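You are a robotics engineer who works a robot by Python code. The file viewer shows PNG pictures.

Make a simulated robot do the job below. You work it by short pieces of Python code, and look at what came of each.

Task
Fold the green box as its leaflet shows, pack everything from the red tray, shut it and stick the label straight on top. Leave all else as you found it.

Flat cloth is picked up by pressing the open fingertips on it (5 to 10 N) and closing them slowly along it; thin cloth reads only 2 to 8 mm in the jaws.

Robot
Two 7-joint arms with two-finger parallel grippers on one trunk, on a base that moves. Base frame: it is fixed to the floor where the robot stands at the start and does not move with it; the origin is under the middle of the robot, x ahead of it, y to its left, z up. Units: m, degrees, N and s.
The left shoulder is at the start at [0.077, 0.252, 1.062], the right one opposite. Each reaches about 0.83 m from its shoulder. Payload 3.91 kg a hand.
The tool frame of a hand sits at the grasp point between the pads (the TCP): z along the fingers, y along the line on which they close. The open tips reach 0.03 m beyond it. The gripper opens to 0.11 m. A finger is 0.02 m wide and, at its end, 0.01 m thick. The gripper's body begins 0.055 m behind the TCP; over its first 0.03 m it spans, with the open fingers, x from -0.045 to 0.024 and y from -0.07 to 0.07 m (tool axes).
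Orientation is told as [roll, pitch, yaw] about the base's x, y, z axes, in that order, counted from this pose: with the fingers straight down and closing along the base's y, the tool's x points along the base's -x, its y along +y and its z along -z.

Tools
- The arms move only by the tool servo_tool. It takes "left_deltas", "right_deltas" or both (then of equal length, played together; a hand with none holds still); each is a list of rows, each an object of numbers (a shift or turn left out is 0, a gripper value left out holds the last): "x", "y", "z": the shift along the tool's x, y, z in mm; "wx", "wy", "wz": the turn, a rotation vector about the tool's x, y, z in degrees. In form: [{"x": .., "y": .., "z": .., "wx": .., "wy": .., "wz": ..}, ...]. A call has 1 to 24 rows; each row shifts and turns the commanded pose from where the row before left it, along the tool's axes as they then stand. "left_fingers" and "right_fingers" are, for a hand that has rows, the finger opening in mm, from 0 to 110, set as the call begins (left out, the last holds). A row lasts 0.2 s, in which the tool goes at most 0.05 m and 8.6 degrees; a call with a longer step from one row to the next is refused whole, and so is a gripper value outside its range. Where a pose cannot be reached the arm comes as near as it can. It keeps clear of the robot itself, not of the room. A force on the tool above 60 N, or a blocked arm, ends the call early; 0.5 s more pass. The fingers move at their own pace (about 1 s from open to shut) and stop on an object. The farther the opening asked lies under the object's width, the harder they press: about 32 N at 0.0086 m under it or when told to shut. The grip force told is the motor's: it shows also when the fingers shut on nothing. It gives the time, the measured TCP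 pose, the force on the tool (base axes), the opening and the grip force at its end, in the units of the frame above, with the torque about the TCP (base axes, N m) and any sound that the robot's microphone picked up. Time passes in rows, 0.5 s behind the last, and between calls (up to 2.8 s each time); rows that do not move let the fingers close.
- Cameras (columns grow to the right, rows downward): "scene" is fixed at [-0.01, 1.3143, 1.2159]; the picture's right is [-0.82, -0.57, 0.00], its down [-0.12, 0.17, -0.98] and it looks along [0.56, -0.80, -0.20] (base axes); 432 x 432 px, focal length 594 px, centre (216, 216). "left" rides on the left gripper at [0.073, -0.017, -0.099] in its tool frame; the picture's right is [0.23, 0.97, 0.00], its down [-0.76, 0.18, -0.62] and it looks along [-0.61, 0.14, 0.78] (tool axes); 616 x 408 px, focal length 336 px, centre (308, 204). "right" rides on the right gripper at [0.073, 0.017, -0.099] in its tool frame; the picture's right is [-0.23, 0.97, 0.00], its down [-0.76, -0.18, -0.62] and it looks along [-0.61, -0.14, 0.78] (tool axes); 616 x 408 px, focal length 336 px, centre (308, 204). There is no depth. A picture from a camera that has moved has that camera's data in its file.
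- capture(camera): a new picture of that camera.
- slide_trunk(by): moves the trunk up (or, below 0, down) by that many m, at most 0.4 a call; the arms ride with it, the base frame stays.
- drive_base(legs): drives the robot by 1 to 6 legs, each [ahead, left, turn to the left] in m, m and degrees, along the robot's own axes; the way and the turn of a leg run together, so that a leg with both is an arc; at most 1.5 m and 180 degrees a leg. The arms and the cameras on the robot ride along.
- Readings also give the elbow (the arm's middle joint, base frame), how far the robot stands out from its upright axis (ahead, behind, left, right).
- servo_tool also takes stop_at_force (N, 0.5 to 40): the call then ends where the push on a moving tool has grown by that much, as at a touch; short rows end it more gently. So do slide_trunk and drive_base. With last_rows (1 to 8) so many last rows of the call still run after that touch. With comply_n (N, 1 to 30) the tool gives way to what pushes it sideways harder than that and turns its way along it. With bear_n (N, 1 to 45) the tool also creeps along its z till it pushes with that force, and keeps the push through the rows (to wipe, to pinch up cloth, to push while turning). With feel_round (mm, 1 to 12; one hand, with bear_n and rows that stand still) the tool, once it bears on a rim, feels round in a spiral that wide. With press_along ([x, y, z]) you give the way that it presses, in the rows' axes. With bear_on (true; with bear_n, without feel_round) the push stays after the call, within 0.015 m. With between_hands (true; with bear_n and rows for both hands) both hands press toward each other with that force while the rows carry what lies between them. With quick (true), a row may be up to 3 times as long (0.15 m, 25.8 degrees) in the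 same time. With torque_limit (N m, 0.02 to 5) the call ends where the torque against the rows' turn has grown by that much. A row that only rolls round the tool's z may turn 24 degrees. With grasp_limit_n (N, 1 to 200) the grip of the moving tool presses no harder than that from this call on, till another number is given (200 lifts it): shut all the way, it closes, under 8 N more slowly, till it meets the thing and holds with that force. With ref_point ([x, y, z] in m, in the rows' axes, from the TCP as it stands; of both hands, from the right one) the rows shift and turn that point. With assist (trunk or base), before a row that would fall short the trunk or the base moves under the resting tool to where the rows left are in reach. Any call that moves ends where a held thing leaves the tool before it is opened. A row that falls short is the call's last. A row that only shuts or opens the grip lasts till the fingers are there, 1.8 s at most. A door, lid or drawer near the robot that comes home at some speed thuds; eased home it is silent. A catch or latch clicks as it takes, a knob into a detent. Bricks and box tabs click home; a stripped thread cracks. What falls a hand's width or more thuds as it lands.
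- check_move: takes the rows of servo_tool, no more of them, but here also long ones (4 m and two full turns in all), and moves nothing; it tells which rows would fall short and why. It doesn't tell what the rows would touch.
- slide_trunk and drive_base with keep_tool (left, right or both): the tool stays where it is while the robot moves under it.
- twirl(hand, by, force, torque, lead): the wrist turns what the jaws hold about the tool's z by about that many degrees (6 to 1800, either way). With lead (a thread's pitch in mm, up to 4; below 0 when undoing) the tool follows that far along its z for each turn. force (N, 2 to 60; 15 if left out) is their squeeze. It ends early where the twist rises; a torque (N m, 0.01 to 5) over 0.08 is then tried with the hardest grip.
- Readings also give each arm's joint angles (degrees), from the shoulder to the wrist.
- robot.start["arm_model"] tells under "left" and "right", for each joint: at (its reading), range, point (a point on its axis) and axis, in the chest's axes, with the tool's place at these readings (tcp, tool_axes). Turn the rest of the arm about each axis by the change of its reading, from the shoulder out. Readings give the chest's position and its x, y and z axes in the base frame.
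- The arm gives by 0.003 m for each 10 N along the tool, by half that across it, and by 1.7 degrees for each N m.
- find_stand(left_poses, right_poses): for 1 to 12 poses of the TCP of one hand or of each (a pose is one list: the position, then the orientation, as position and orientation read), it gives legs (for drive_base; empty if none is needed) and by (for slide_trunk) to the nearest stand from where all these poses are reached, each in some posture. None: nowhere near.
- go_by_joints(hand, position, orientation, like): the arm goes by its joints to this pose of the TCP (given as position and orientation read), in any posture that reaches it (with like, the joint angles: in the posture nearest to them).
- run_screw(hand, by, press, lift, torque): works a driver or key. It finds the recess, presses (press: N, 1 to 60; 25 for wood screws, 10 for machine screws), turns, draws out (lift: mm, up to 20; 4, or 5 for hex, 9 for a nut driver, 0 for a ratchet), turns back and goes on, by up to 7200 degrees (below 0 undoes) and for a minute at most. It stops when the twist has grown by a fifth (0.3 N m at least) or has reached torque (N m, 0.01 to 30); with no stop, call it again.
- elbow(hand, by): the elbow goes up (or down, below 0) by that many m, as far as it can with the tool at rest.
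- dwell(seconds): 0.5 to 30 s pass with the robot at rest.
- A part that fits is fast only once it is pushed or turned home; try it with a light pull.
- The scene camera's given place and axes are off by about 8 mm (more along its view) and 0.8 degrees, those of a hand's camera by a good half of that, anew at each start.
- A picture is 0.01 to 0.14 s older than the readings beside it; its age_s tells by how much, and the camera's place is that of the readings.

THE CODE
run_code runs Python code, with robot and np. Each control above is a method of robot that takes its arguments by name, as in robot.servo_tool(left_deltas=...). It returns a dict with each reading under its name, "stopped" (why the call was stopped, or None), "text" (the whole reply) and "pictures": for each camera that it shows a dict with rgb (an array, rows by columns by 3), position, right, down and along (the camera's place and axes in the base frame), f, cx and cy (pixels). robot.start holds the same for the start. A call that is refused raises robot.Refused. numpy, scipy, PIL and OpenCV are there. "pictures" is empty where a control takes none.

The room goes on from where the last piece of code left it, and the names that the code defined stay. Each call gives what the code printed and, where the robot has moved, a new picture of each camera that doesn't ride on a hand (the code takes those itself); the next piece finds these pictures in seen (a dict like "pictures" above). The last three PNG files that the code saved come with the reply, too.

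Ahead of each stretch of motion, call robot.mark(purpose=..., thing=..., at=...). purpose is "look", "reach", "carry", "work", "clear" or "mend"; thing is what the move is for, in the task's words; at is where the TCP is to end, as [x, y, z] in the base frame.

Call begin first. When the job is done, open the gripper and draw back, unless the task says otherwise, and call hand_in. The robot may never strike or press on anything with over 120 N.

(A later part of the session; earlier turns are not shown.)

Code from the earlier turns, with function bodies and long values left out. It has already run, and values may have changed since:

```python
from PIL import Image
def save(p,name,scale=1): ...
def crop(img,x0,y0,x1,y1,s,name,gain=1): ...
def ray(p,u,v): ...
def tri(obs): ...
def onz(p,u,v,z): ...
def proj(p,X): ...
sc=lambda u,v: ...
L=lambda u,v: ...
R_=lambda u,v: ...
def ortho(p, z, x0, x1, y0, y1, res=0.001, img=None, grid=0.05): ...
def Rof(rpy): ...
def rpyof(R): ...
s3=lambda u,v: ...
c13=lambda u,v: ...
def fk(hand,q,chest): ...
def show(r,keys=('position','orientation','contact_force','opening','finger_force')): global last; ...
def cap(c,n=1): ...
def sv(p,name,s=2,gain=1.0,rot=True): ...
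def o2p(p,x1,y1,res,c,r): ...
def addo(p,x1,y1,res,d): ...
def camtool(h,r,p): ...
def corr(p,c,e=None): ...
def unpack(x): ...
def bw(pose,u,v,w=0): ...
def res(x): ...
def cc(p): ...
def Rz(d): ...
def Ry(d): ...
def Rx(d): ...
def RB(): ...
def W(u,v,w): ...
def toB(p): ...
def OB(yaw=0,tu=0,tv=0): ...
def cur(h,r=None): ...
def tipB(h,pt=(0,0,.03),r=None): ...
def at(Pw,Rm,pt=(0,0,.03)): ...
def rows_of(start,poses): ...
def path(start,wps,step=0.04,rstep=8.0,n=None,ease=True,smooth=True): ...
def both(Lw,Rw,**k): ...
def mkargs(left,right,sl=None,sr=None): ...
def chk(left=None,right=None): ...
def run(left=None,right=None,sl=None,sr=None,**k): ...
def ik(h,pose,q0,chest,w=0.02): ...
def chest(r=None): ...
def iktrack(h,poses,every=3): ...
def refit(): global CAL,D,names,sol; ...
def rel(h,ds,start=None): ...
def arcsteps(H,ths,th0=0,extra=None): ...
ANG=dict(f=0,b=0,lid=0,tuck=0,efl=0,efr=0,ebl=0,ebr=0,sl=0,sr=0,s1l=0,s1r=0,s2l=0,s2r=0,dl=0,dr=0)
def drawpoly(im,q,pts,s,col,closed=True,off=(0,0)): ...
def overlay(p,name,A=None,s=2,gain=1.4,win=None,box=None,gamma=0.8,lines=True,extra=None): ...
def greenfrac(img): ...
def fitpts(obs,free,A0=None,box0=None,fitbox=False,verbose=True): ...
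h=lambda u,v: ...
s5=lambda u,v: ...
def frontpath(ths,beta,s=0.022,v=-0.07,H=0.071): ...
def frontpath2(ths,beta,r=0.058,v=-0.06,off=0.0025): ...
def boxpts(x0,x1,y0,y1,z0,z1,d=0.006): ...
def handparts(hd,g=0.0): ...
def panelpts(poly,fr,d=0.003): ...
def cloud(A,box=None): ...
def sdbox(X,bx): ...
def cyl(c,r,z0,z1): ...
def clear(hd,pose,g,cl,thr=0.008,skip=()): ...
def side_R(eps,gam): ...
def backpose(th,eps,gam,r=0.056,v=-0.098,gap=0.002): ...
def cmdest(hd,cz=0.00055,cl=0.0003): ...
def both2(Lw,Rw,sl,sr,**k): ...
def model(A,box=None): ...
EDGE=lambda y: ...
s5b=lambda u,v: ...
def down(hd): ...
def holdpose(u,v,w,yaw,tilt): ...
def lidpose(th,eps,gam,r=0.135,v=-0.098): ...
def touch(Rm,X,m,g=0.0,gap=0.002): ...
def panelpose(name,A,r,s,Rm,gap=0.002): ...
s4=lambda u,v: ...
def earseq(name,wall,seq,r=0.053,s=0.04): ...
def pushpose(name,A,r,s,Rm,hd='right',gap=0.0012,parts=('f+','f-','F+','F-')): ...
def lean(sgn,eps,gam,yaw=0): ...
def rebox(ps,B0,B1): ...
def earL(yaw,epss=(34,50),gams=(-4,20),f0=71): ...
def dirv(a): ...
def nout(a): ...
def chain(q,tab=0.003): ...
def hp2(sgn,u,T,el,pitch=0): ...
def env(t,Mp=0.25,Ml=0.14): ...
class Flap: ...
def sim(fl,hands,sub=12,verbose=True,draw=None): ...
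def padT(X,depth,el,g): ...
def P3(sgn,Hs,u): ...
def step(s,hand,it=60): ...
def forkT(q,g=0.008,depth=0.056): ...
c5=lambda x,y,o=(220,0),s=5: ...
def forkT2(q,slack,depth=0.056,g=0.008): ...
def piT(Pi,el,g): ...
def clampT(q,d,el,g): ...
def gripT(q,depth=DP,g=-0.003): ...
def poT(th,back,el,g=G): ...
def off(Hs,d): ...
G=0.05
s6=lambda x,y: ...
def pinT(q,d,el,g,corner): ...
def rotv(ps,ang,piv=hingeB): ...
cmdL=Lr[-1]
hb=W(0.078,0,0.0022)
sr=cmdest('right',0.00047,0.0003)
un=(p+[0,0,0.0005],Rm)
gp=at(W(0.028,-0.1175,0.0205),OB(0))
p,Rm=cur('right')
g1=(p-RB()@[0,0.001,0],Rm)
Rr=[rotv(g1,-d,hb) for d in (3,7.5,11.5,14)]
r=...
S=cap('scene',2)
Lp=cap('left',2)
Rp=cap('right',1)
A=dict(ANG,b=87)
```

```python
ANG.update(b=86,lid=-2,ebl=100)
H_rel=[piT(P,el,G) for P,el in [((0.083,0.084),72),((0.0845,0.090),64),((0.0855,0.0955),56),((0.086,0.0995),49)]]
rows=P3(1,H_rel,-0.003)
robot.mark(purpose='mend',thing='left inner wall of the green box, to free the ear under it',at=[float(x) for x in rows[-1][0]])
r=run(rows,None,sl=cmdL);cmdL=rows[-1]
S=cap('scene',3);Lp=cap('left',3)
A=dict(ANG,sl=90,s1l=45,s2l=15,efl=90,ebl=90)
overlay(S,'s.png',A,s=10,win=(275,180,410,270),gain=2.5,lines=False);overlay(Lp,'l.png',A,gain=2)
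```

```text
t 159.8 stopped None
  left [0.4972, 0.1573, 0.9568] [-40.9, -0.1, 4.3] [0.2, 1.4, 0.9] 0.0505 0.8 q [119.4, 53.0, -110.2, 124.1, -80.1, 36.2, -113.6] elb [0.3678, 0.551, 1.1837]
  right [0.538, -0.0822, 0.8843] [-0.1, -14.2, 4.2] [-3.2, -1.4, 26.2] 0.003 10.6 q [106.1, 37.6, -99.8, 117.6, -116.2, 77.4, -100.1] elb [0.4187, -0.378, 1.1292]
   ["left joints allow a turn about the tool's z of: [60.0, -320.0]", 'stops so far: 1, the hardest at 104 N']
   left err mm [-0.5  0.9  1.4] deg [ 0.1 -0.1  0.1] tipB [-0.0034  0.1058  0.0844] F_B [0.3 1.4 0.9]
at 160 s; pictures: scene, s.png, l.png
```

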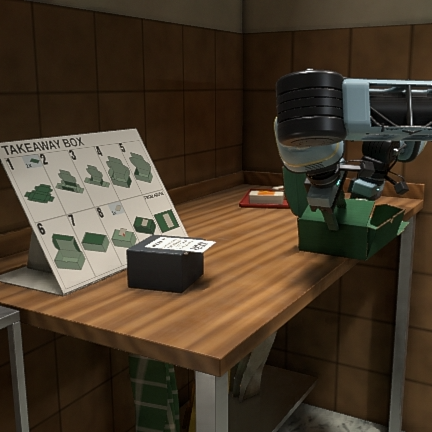

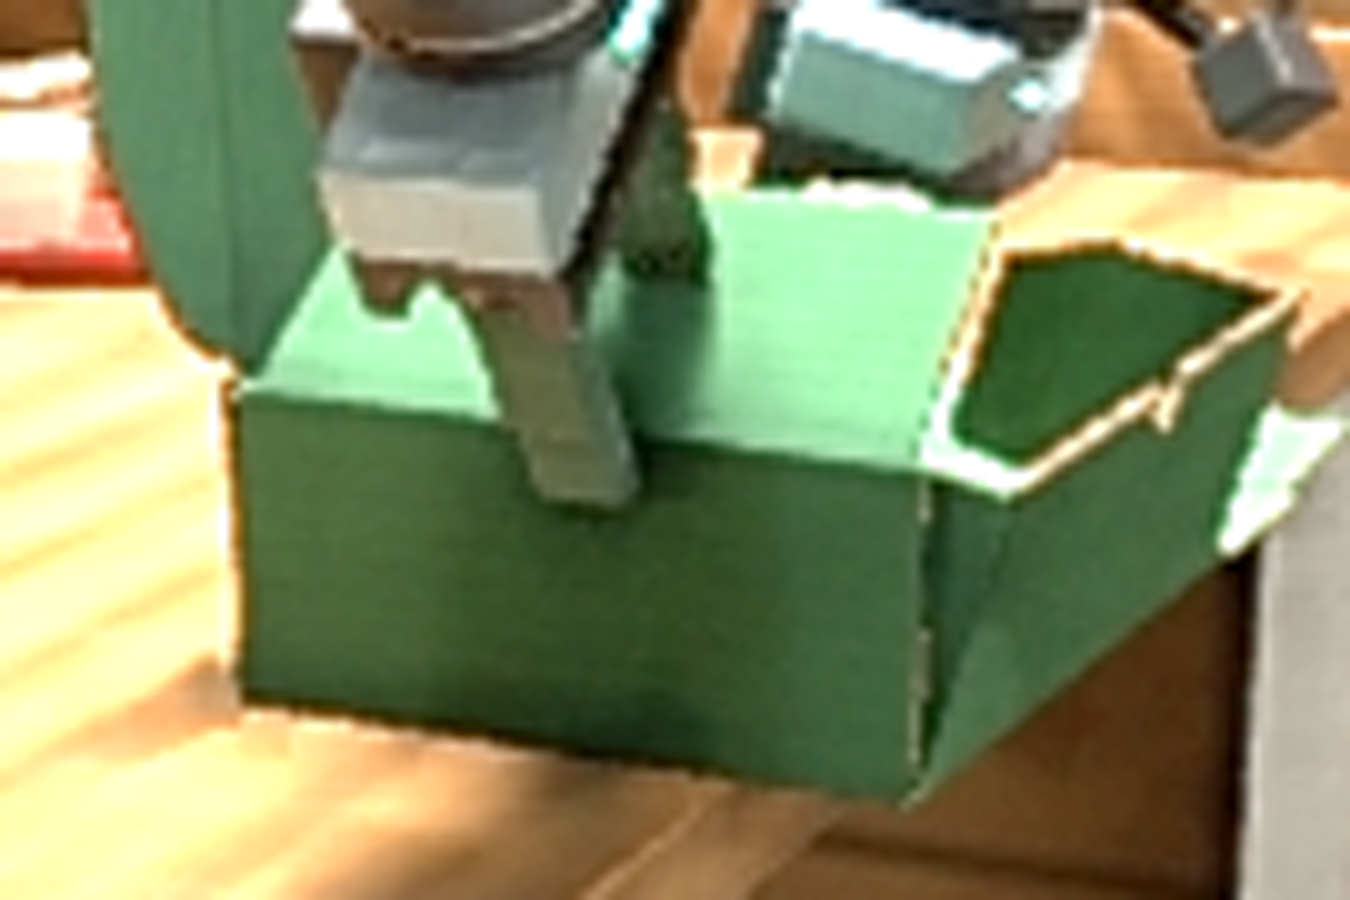

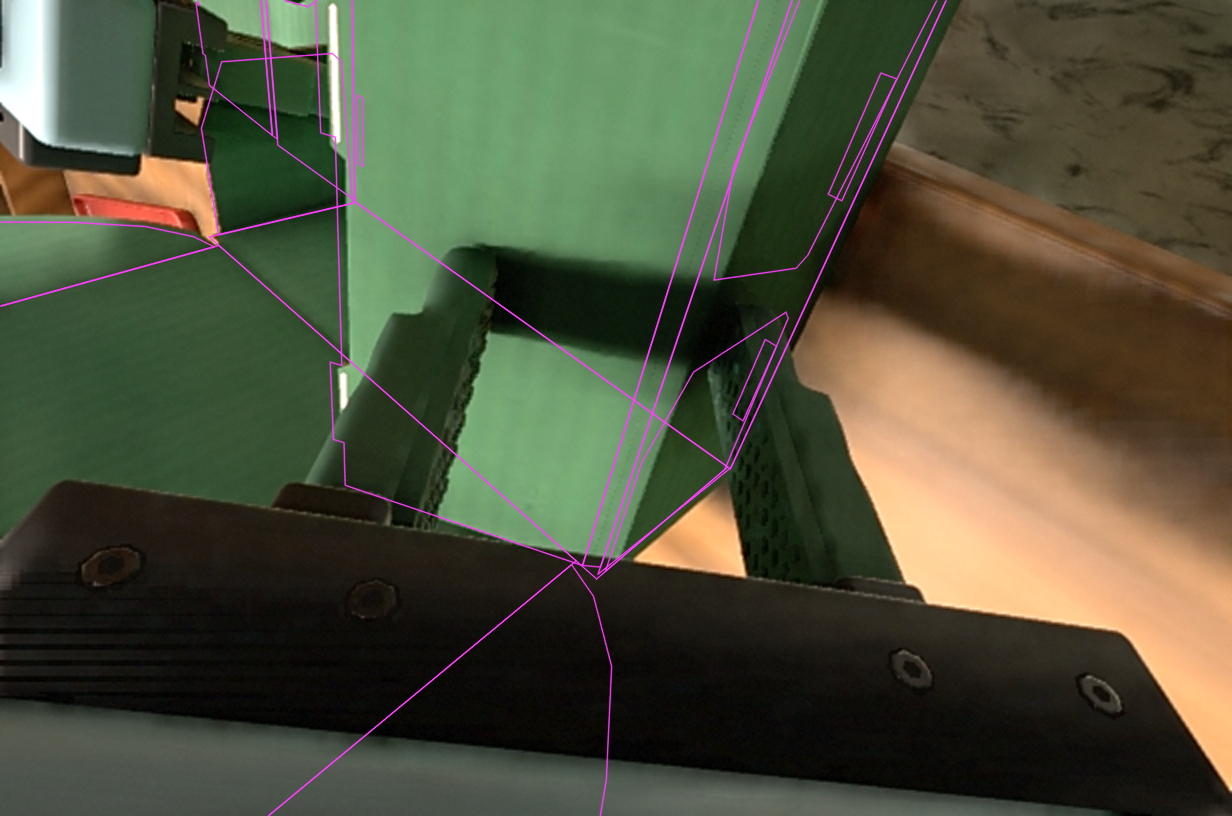

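```python
H_dn=[piT(P,el,G) for P,el in [((0.0828,0.0935),57),((0.0805,0.0865),65),((0.0795,0.079),72),((0.080,0.072),78),((0.0815,0.065),83),((0.0845,0.058),87),((0.087,0.053),89)]]
rows=P3(1,H_dn,-0.003)
robot.mark(purpose='work',thing='roll the left inner wall of the green box over the ears',at=[float(x) for x in rows[-1][0]])
r=run(rows,None,stop_at_force=14);cmdL=rows[-1];print(r['left_ft_torque'])
S=cap('scene',3);Lp=cap('left',3)
A=dict(ANG,sl=90,s1l=80,s2l=45,efl=90,ebl=90)
overlay(S,'s.png',A,s=10,win=(275,180,410,270),gain=2.5,lines=False);overlay(Lp,'l.png',A,gain=2)
```

```text
t 161.4 stopped stopped in row 6 (left hand): the force on the tool changed by as much as was asked; the commanded pose now lies on the row's line, as far along as the tool got
  left [0.4965, 0.1446, 0.9531] [-14.7, -0.4, 4.2] [-1.4, 1.9, 4.3] 0.0499 0.0 q [128.4, 35.4, -114.0, 120.1, -85.6, 56.2, -94.6] elb [0.4246, 0.4788, 1.2342]
  right [0.538, -0.0822, 0.8843] [-0.1, -14.2, 4.2] [-2.7, -1.5, 25.4] 0.003 10.5 q [105.6, 37.4, -100.1, 117.3, -116.4, 77.1, -100.1] elb [0.4188, -0.3742, 1.1272]
   ["left joints allow a turn about the tool's z of: [70.0, -280.0]", 'stops so far: 1, the hardest at 104 N', "stopped in row 6 (left hand): the force on the tool changed by as much as was asked; the commanded pose now lies on the row's line, as far along as the tool got"]
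   left err mm [-2.1  0.3 20.8] deg [-13.6  -1.4  -0. ] tipB [-0.0049  0.1053  0.0744] F_B [-1.3  2.   4.3]
[-0.06, 0.06, -0.04]
at 162 s; pictures: scene, s.png, l.png
```

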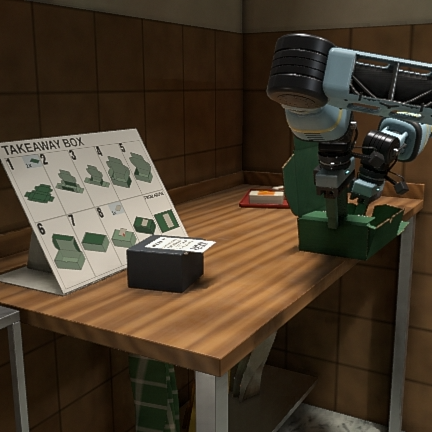

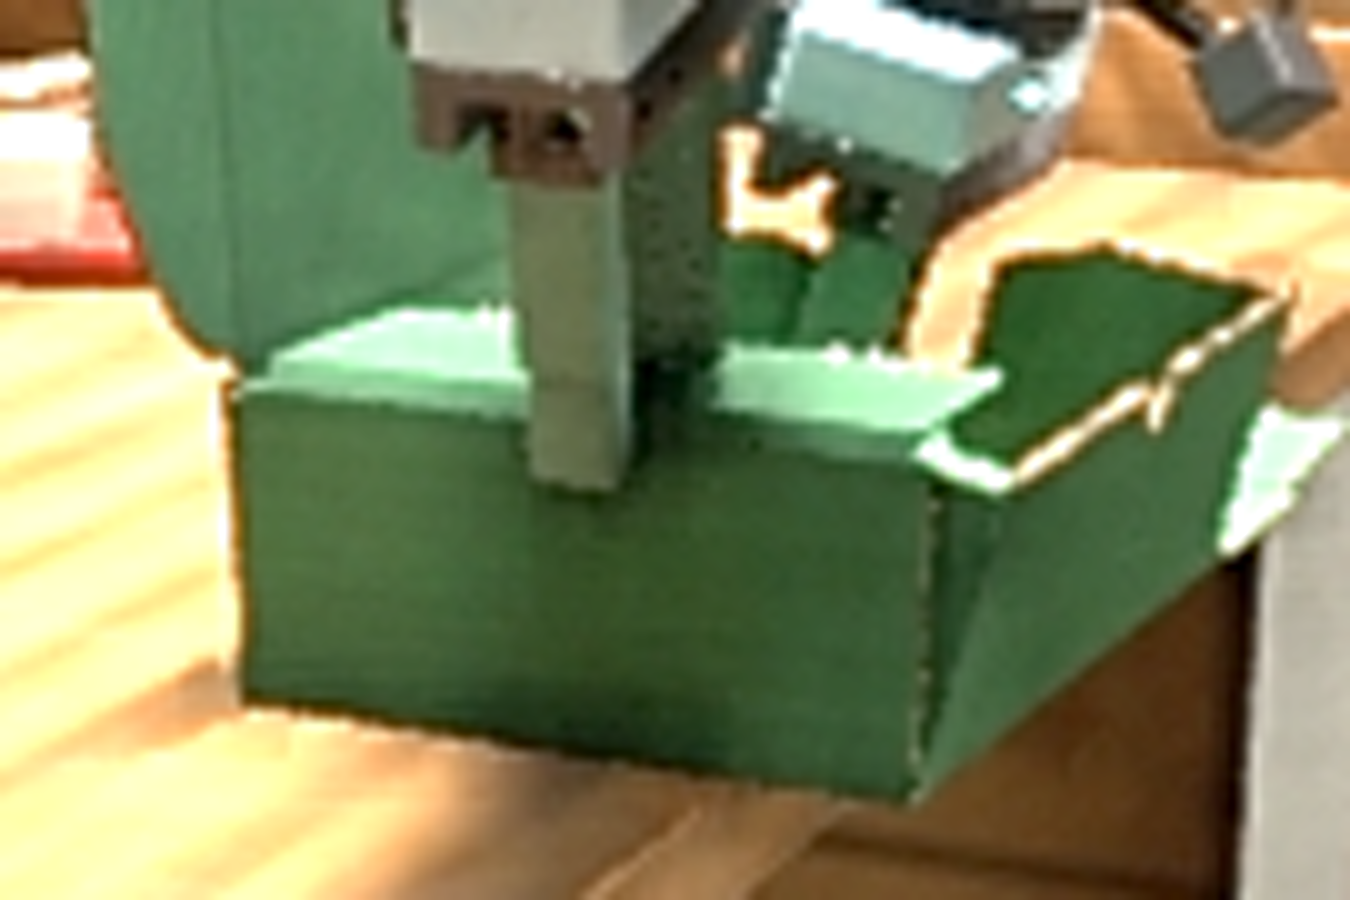

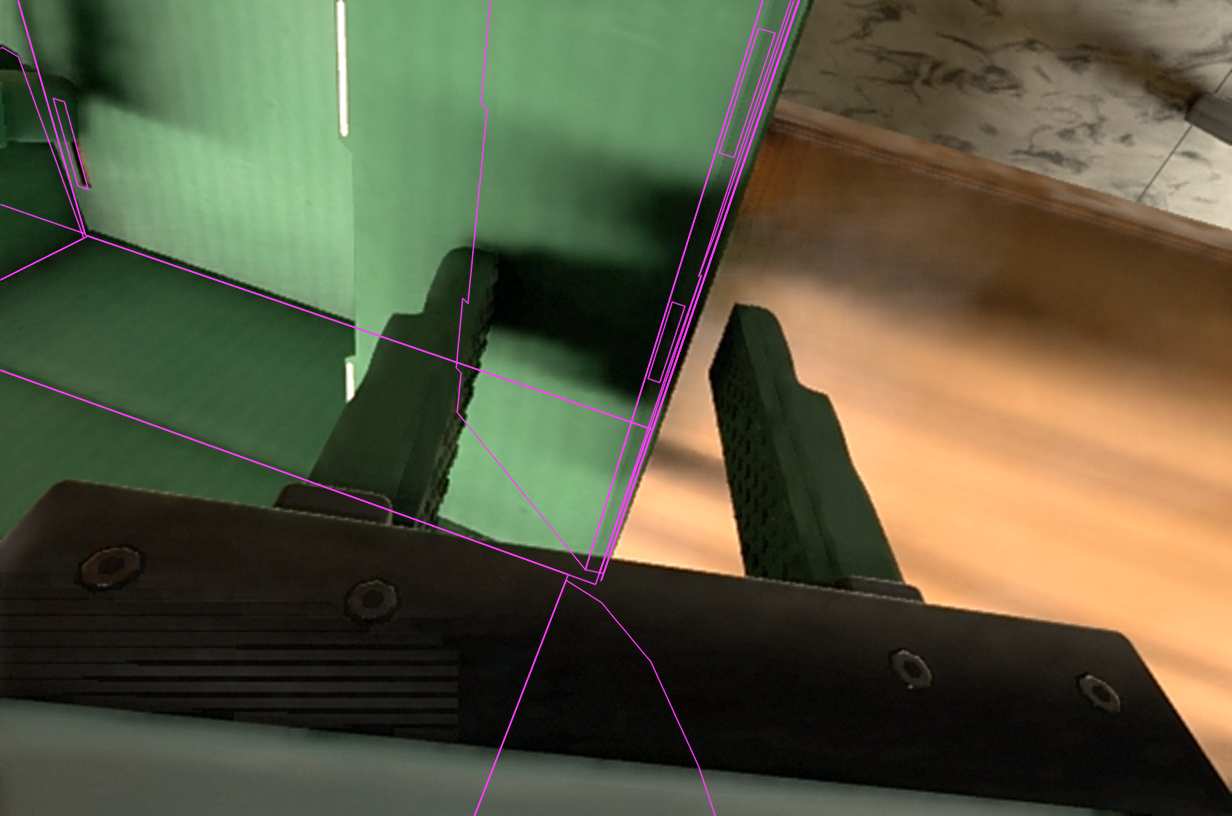

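```python
S=cap('scene',6)
def sc(x,y,o=(275,180),s=10): return c5(x,y,o,s)
A1,_=fitpts([(S,'f',1,sc(1007,480)),(S,'f',6,sc(1285,290)),(S,'s2l',10,sc(998,376)),(S,'s2l',1,sc(398,315)),(Lp,'s2l',6,h(352,148)),(Lp,'s2l',5,h(356,354))],['f','sl','s2l'],dict(ANG,sl=90,s1l=45,s2l=52))
ex=[model(dict(A1,efl=e))[0]['efl'] for e in (90,105,120)]
a_=overlay(S,None,A1,s=24,win=(350,205,385,240),gain=1.3,lines=False);b__=overlay(S,None,A1,s=24,win=(350,205,385,240),gain=1.3,lines=False,extra=ex+[model(A1)[0][k] for k in ('s1l','s2l')])
Image.fromarray(np.hstack([a_,b__])).save('s.png')
overlay(Lp,'l.png',dict(A1,efl=90,ebl=90),gain=2)
print([np.round(toB(x),4) for x in model(dict(A1,efl=90))[0]['efl']])
```

```text
{'f': np.float64(81.4), 'sl': np.float64(90.4), 's2l': np.float64(47.6)} box [0.5099 0.0324 0.0732 0.8497] 4.195447001558775 res [-0.1 -0.3  0.4 -1.1  2.6  0.3  2.2  0.  -0.  -7.6  0.3  2.4]
[array([-0.0783,  0.1183,  0.0035]), array([-0.0116,  0.1183,  0.0136]), array([-0.0085,  0.1183,  0.0181]), array([-0.0156,  0.1183,  0.0648]), array([-0.0414,  0.1183,  0.0738]), array([-0.0882,  0.1183,  0.0692])]
at 162 s; pictures: s.png, l.png
```

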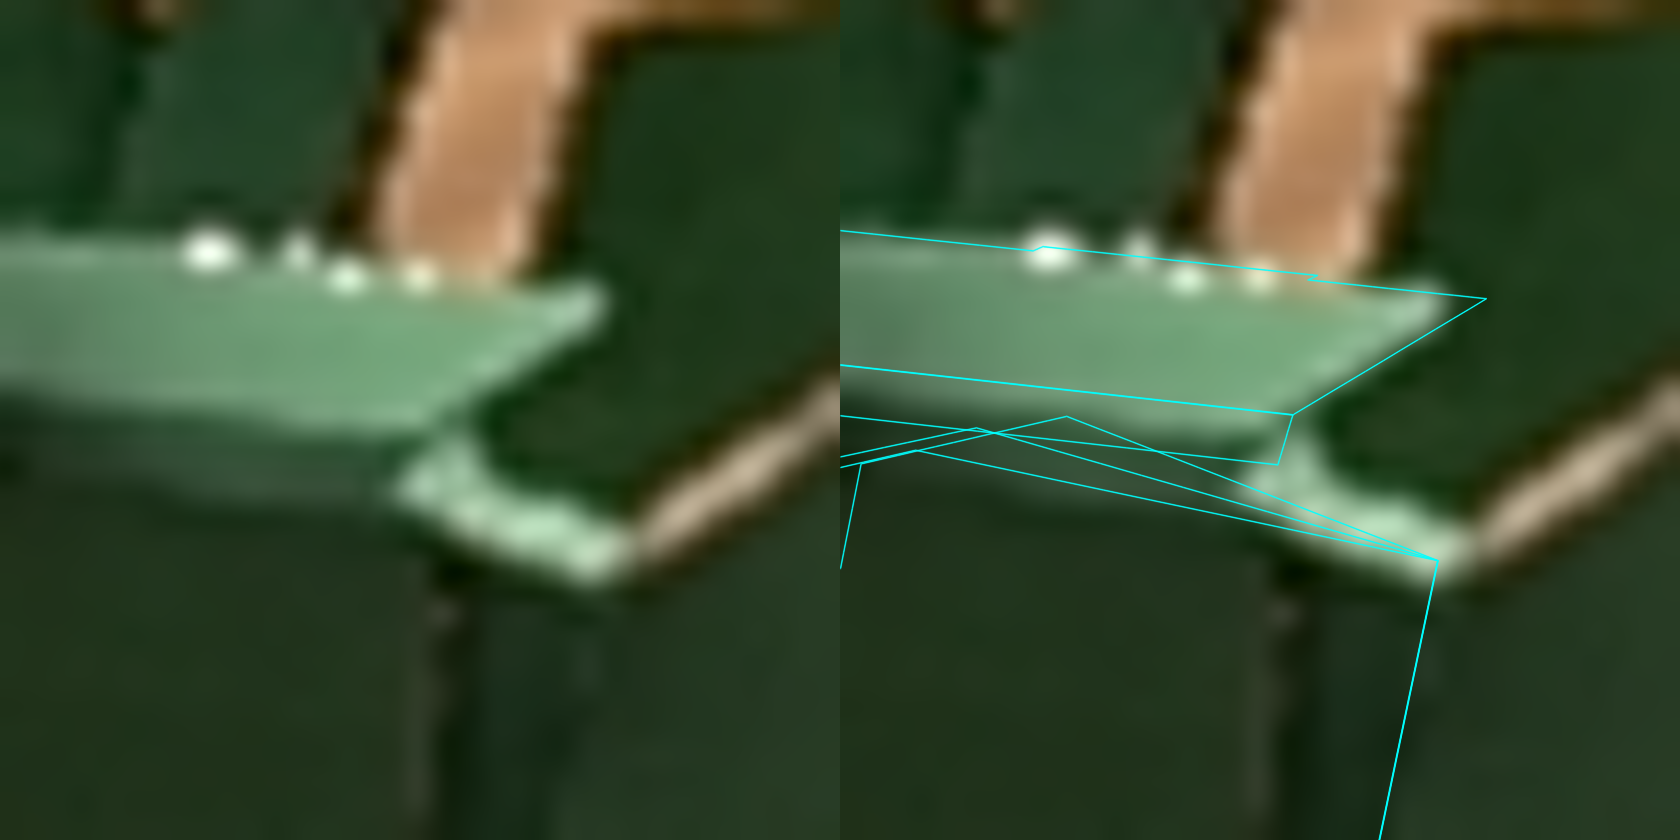

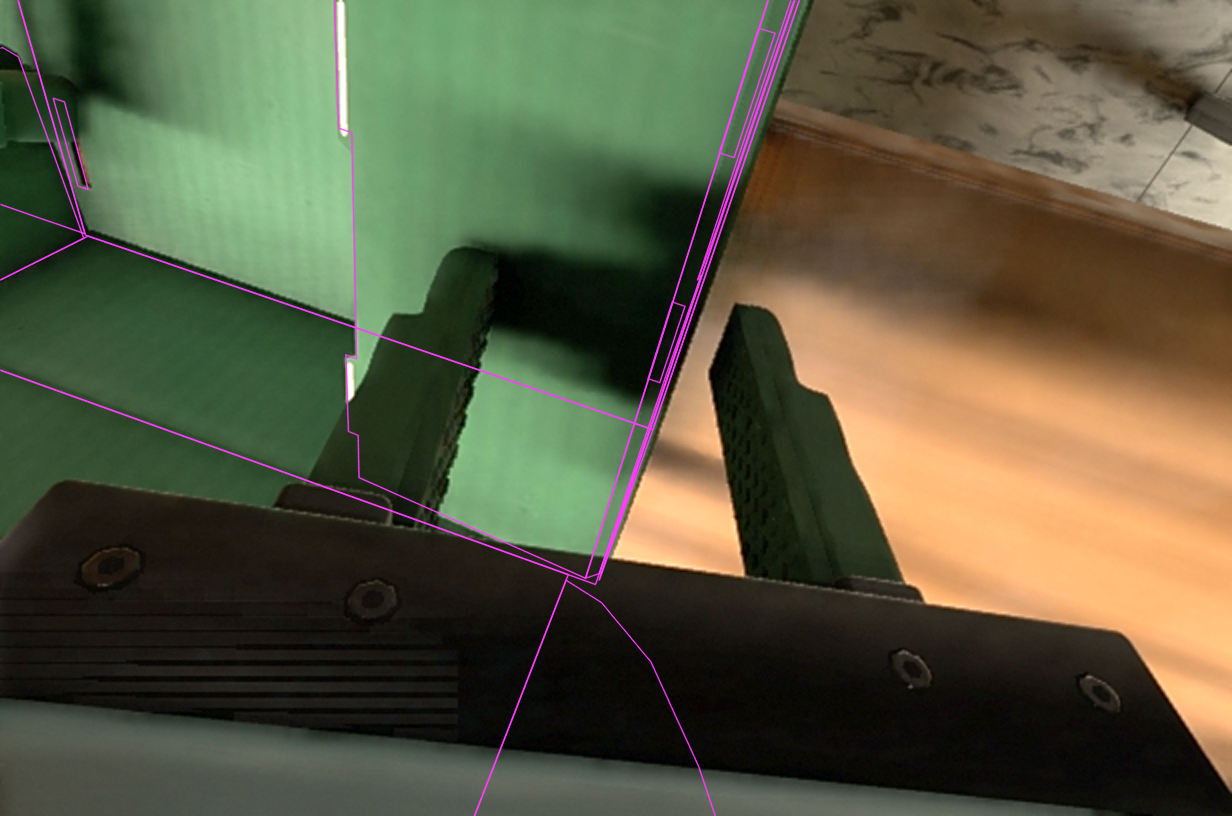

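```python
robot.mark(purpose='work',thing='hold the back wall of the green box upright so that its crease sets',at=[float(x) for x in cur('right')[0]])
for i in range(3):
    r=robot.dwell(seconds=10);last=r
    print(r['time'],{k:r[k] for k in r if 'force' in k or 'torque' in k},tipB('left'),tipB('right'))
S=cap('scene',4);Lp=cap('left',2)
A=dict(ANG,f=81.4,sl=90.4,s1l=45,s2l=48,efl=97,ebl=95)
overlay(S,'s.png',A,s=10,win=(275,180,410,270),gain=2.5,lines=False)
```

```text
171.6 {'left_contact_force': [-1.3, 1.0, 2.7], 'left_mean force': [-0.97, 0.44, 3.14], 'left_ft_torque': [-0.07, -0.01, 0.02], 'left_finger_force': 0.2, 'right_contact_force': [-3.0, -0.9, 26.7], 'right_mean force': [-2.29, -1.27, 26.41], 'right_ft_torque': [0.06, -0.03, 0.01], 'right_finger_force': 10.7} [-0.0033  0.1035  0.0729] [ 0.0271 -0.1164  0.0055]
181.6 {'left_contact_force': [0.9, 0.6, 2.2], 'left_mean force': [0.18, 0.53, 2.11], 'left_ft_torque': [-0.04, 0.01, 0.04], 'left_finger_force': 0.0, 'right_contact_force': [-1.7, -1.1, 26.5], 'right_mean force': [-2.48, -1.28, 26.52], 'right_ft_torque': [0.09, -0.1, -0.01], 'right_finger_force': 10.6} [-0.0033  0.1035  0.0725] [ 0.0272 -0.1164  0.0055]
191.6 {'left_contact_force': [0.3, 0.8, 1.0], 'left_mean force': [0.1, 0.53, 1.51], 'left_ft_torque': [-0.02, 0.0, -0.02], 'left_finger_force': 0.0, 'right_contact_force': [-1.6, -1.1, 26.9], 'right_mean force': [-2.28, -1.23, 26.52], 'right_ft_torque': [0.03, -0.05, -0.01], 'right_finger_force': 11.3} [-0.0039  0.1026  0.0731] [ 0.0273 -0.1163  0.0055]
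at 192 s; pictures: scene, s.png
```

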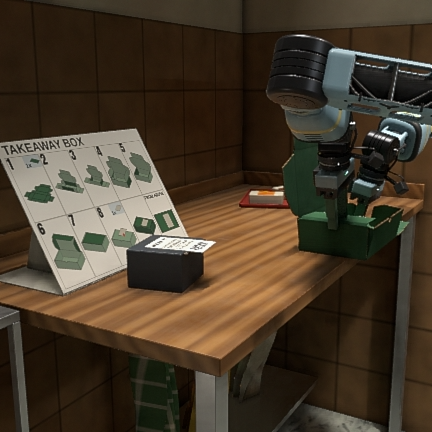

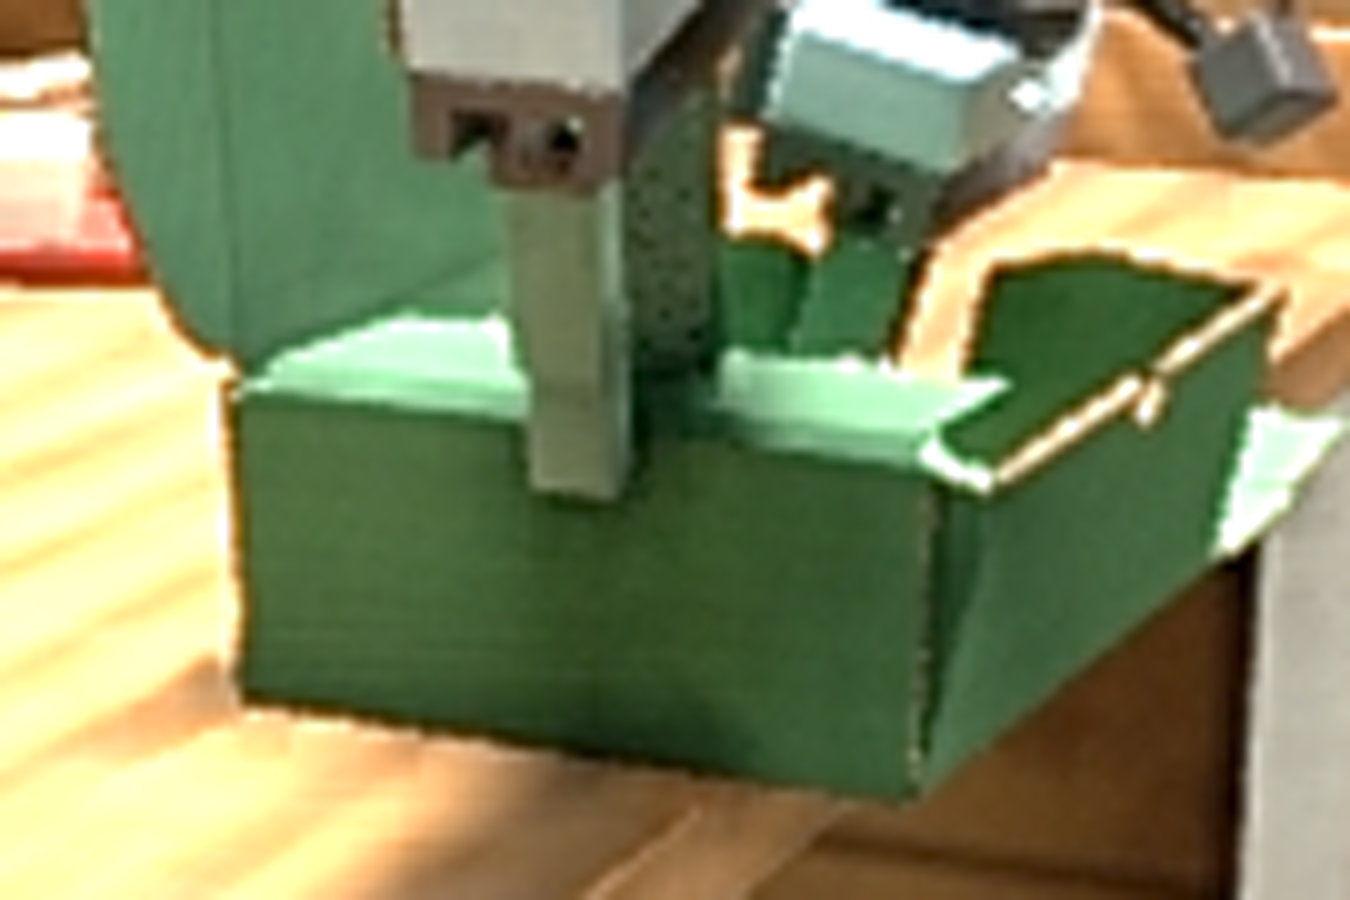

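```python
H_dn=[piT(P,el,G) for P,el in [((0.079,0.073),79),((0.0805,0.066),83),((0.083,0.059),86.5),((0.086,0.053),89)]]
rows=P3(1,H_dn,-0.003)
robot.mark(purpose='work',thing='roll the left inner wall of the green box over the ears',at=[float(x) for x in rows[-1][0]])
r=run(rows,None,stop_at_force=22);cmdL=rows[-1];print(r['left_ft_torque'])
S=cap('scene',3);Lp=cap('left',3)
A=dict(ANG,f=85,sl=90,s1l=70,s2l=55,efl=90,ebl=90)
overlay(S,'s.png',A,s=10,win=(275,180,410,270),gain=2.5,lines=False);overlay(Lp,'l.png',A,gain=2)
```

```text
t 193.0 stopped stopped in row 4 (left hand): the force on the tool changed by as much as was asked; the commanded pose now lies on the row's line, as far along as the tool got
  left [0.4996, 0.1409, 0.9492] [-6.3, 0.3, 3.8] [-1.3, 0.8, 6.5] 0.0499 0.1 q [129.3, 29.6, -114.5, 116.7, -83.6, 63.1, -93.1] elb [0.4395, 0.4454, 1.2412]
  right [0.5383, -0.0821, 0.8843] [-0.1, -14.1, 4.2] [-1.8, -0.2, 26.5] 0.003 10.6 q [105.6, 37.4, -100.1, 117.2, -116.3, 77.0, -100.2] elb [0.4188, -0.3742, 1.1272]
   ["left joints allow a turn about the tool's z of: [80.0, -280.0]", 'stops so far: 1, the hardest at 104 N', "stopped in row 4 (left hand): the force on the tool changed by as much as was asked; the commanded pose now lies on the row's line, as far along as the tool got"]
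   left err mm [ 0.7 -2.6 16.9] deg [-5.3 -0.1 -0.4] tipB [-0.0025  0.1057  0.0697] F_B [-1.2  0.9  6.5]
[-0.13, 0.01, -0.02]
at 193 s; pictures: scene, s.png, l.png
```

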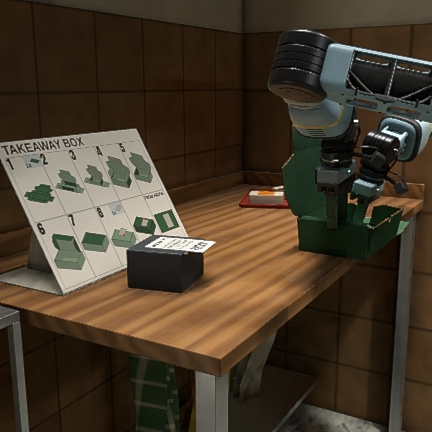

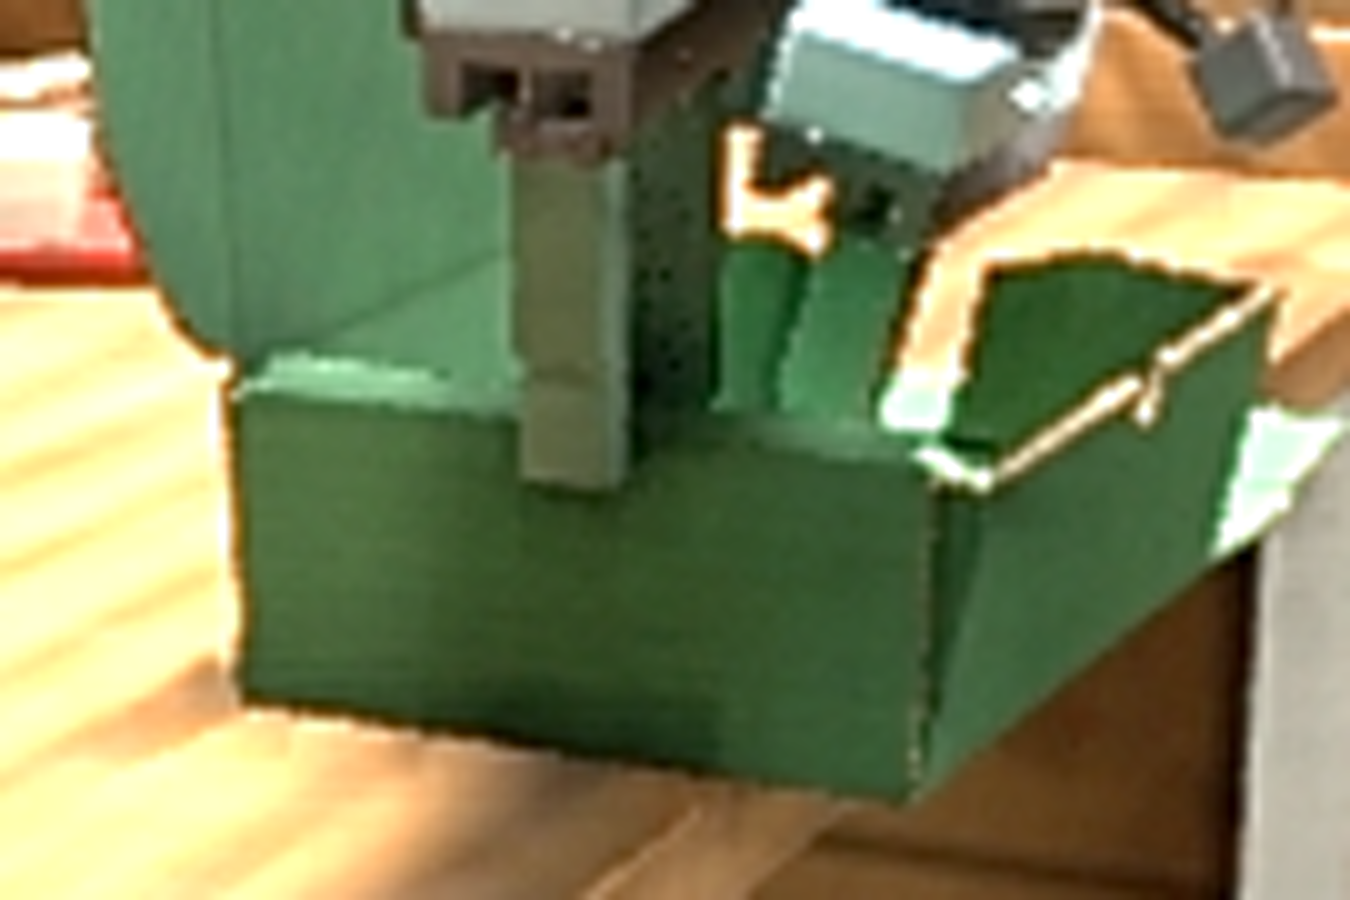

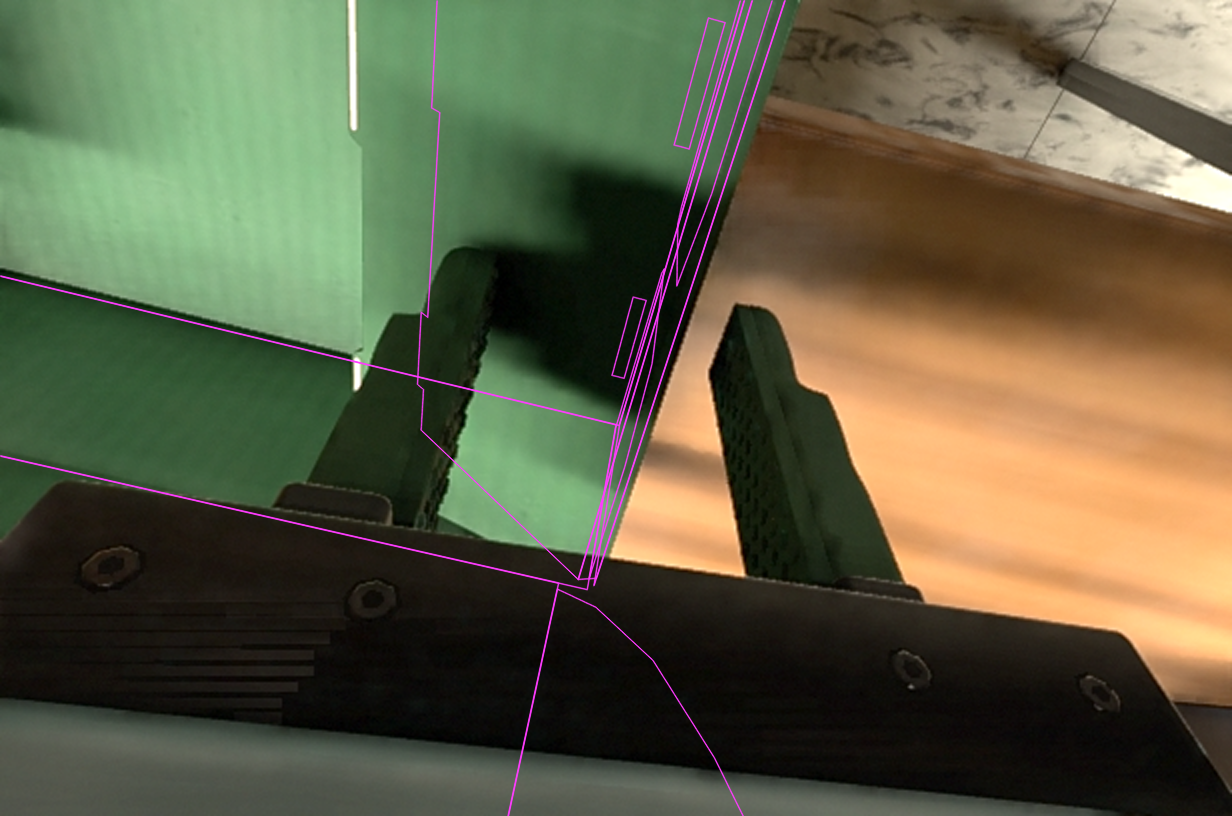

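```python
s0=cmdest('left',0.0005,0.0003)
H_loop=[piT(P,el,G) for P,el in [((0.084,0.0685),84),((0.091,0.069),84),((0.098,0.0705),83),((0.0995,0.081),77),((0.097,0.091),69),((0.089,0.094),63),((0.0795,0.0925),60)]]
rows=P3(1,H_loop,-0.003)
robot.mark(purpose='mend',thing='left ears of the green box, to bring them flush with the side wall',at=[float(x) for x in rows[-1][0]])
r=run(rows[:3],None,sl=s0);print(r['left_ft_torque'])
Sa=cap('scene',3)
r=run(rows[3:],None,sl=rows[2]);cmdL=rows[-1]
S=cap('scene',3);Lp=cap('left',3)
A=dict(ANG,f=83,sl=90,s1l=45,s2l=30,efl=90,ebl=90)
Image.fromarray(np.vstack([overlay(x,None,A,s=10,win=(275,200,410,265),gain=2,lines=False) for x in (Sa,S)])).save('s.png');overlay(Lp,'l.png',A,gain=2)
```

```text
t 193.9 stopped None
  left [0.4978, 0.1553, 0.9498] [-7.4, -0.4, 4.5] [-0.2, -4.7, 6.4] 0.0507 2.9 q [129.7, 32.9, -114.9, 119.0, -84.9, 62.4, -93.1] elb [0.4267, 0.4633, 1.2376]
  right [0.5383, -0.0821, 0.8843] [0.0, -14.1, 4.2] [-0.9, -1.1, 26.4] 0.003 10.6 q [105.6, 37.4, -100.1, 117.2, -116.3, 77.0, -100.2] elb [0.4188, -0.3742, 1.1272]
   ["left joints allow a turn about the tool's z of: [80.0, -280.0]", 'stops so far: 1, the hardest at 104 N']
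   left err mm [-0.1 -3.   2.9] deg [-0.4 -0.4  0.3] tipB [-0.0028  0.1196  0.0704] F_B [-0.5 -4.7  6.4]
[-0.3, 0.0, -0.01]
t 195.1 stopped None
  left [0.4973, 0.1482, 0.9627] [-29.7, -0.4, 4.4] [-1.7, 1.5, 13.5] 0.0494 0.0 q [122.7, 45.7, -110.6, 122.8, -85.4, 45.7, -102.5] elb [0.3914, 0.5211, 1.2082]
  right [0.5383, -0.0821, 0.8843] [-0.1, -14.2, 4.2] [-2.9, -1.2, 27.9] 0.003 10.5 q [104.9, 37.2, -100.4, 116.6, -116.7, 76.5, -100.4] elb [0.4181, -0.3773, 1.1303]
   ["left joints allow a turn about the tool's z of: [70.0, -290.0]", 'stops so far: 1, the hardest at 104 N']
   left err mm [-1.1  0.2  7. ] deg [ 0.3 -0.4  0.2] tipB [-0.0039  0.1015  0.0869] F_B [-1.6  1.6 13.5]
at 195 s; pictures: scene, s.png, l.png
```

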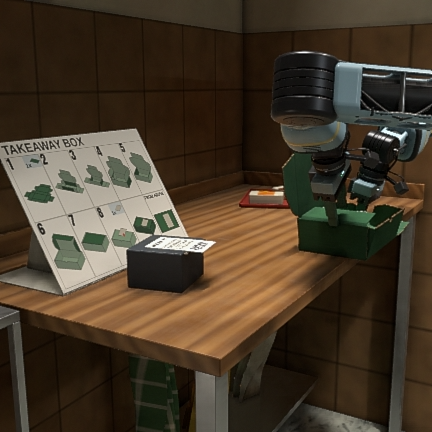

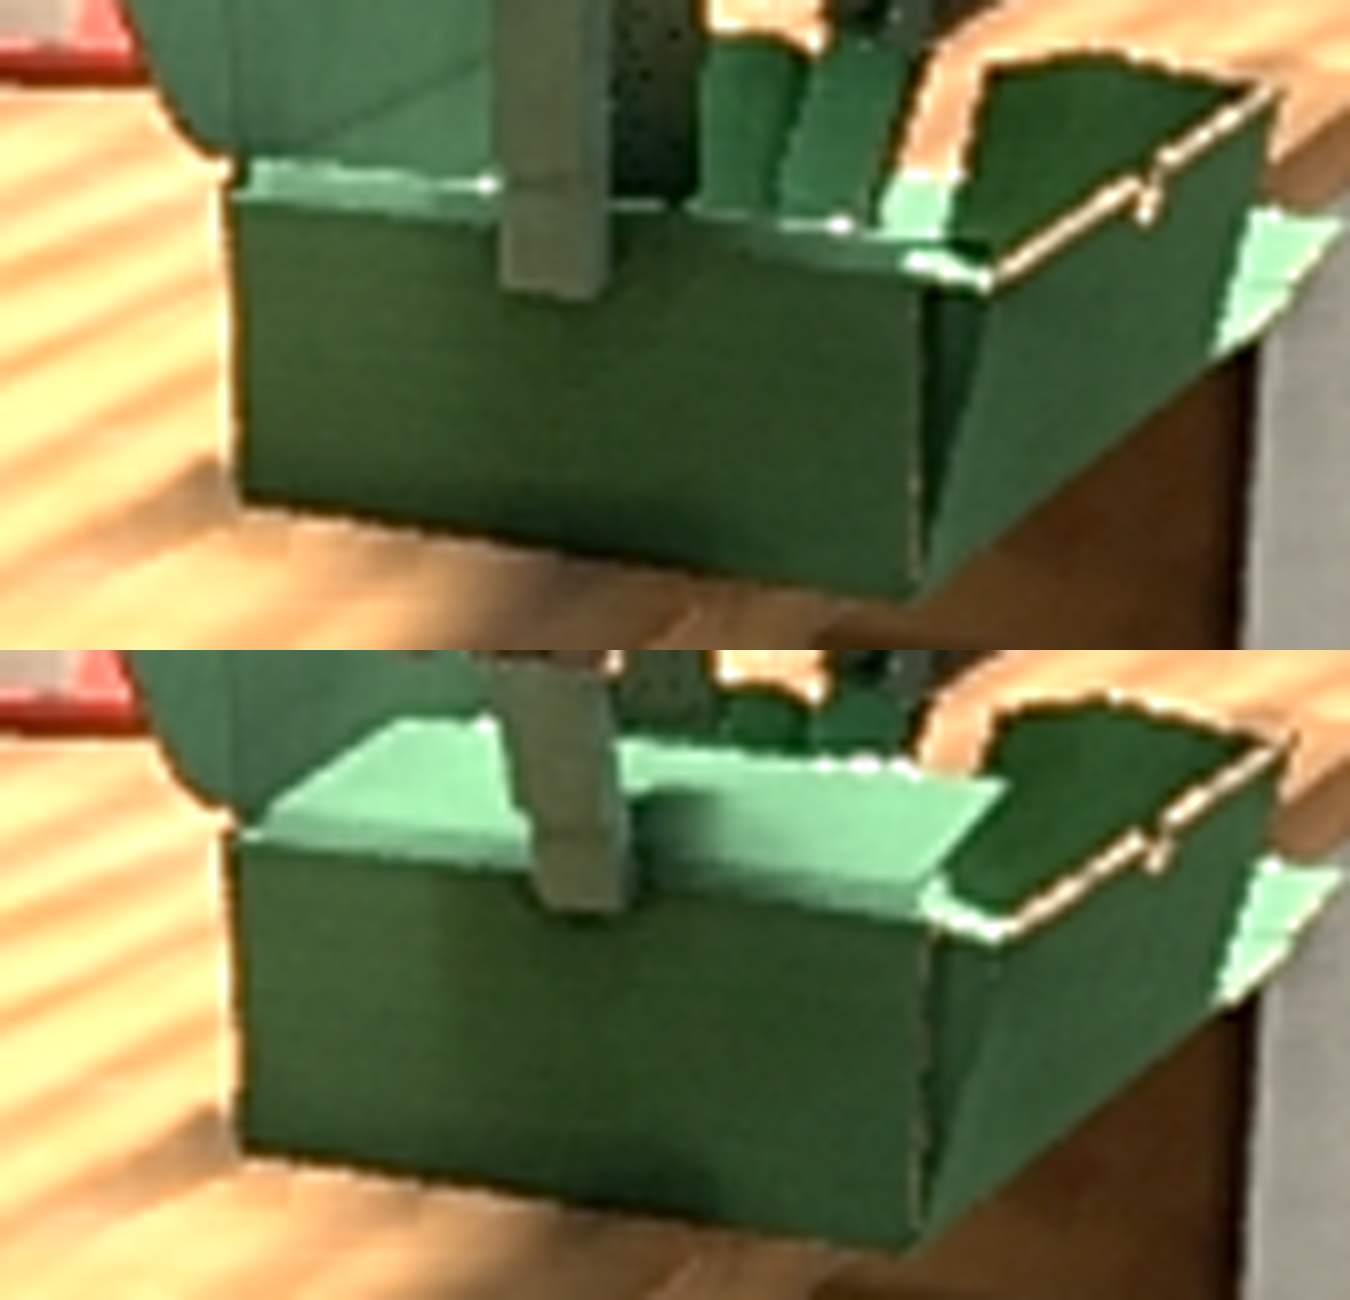

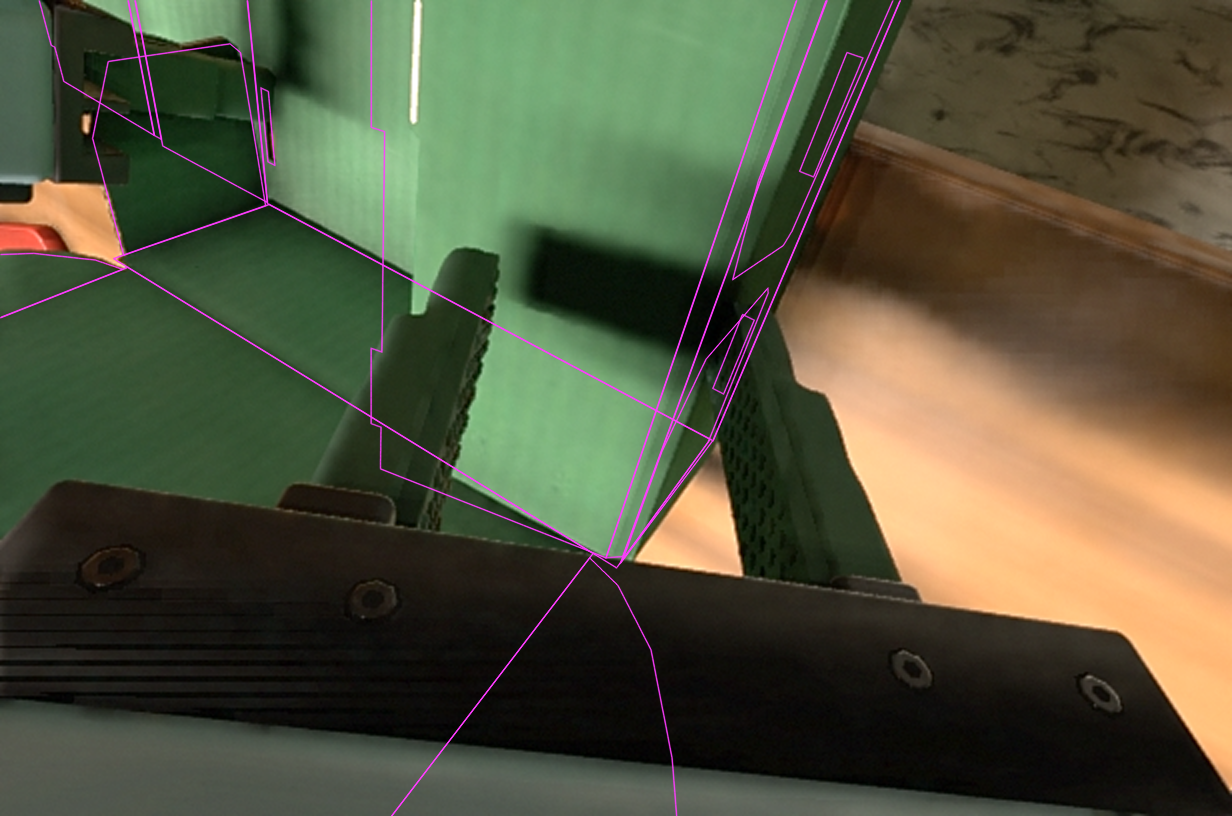

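```python
H1=[piT(P,el,G) for P,el in [((0.0785,0.0965),66),((0.081,0.090),74)]]
H2=[piT(P,el,G) for P,el in [((0.081,0.082),80),((0.0805,0.075),83),((0.0815,0.068),86),((0.0835,0.061),88),((0.087,0.054),90)]]
r1=P3(1,H1,-0.003);rows=P3(1,H2,-0.003)
robot.mark(purpose='work',thing='roll the left inner wall of the green box over the ears',at=[float(x) for x in rows[-1][0]])
r=run(r1,None,sl=cmdL)
r=run(rows,None,sl=r1[-1],stop_at_force=20);cmdL=rows[-1];print(r['left_ft_torque'])
S=cap('scene',3);Lp=cap('left',3)
A=dict(ANG,f=83,sl=90,s1l=60,s2l=65,efl=90,ebl=90)
overlay(S,'s.png',A,s=10,win=(275,200,410,265),gain=2,lines=False);overlay(Lp,'l.png',A,gain=2)
```

```text
t 196.1 stopped None
  left [0.4978, 0.1455, 0.9627] [-15.8, 0.0, 4.2] [0.2, 0.9, -0.9] 0.0505 0.7 q [127.0, 37.1, -111.9, 120.2, -85.0, 57.3, -95.7] elb [0.4184, 0.4804, 1.2319]
  right [0.5383, -0.0821, 0.8843] [-0.1, -14.1, 4.2] [-3.5, -3.0, 25.9] 0.003 10.9 q [105.0, 37.3, -100.4, 116.8, -116.7, 76.6, -100.3] elb [0.4172, -0.3781, 1.1301]
   ["left joints allow a turn about the tool's z of: [70.0, -280.0]", 'stops so far: 1, the hardest at 104 N']
   left err mm [-0.8  0.4  1.1] deg [0.2 0.  0. ] tipB [-0.0038  0.1055  0.0841] F_B [ 0.3  0.9 -0.9]
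t 197.7 stopped stopped in row 4 (left hand): the force on the tool changed by as much as was asked; the commanded pose now lies on the row's line, as far along as the tool got
  left [0.497, 0.139, 0.9563] [-4.0, -0.5, 4.3] [1.1, 0.3, 2.3] 0.0499 0.0 q [130.9, 27.9, -114.4, 116.7, -83.1, 65.1, -91.1] elb [0.4421, 0.4372, 1.2502]
  right [0.5383, -0.0821, 0.8843] [-0.1, -14.1, 4.2] [-3.3, -1.1, 25.8] 0.003 11.0 q [105.8, 37.4, -100.0, 117.3, -116.2, 77.2, -100.2] elb [0.4198, -0.3792, 1.1251]
   ["left joints allow a turn about the tool's z of: [80.0, -280.0]", 'stops so far: 1, the hardest at 104 N', "stopped in row 4 (left hand): the force on the tool changed by as much as was asked; the commanded pose now lies on the row's line, as far along as the tool got"]
   left err mm [-2.1 -4.8 22.6] deg [-4.  -0.8  0.1] tipB [-0.0048  0.1052  0.0767] F_B [1.1 0.2 2.3]
[-0.05, -0.05, 0.0]
at 198 s; pictures: scene, s.png, l.png
```

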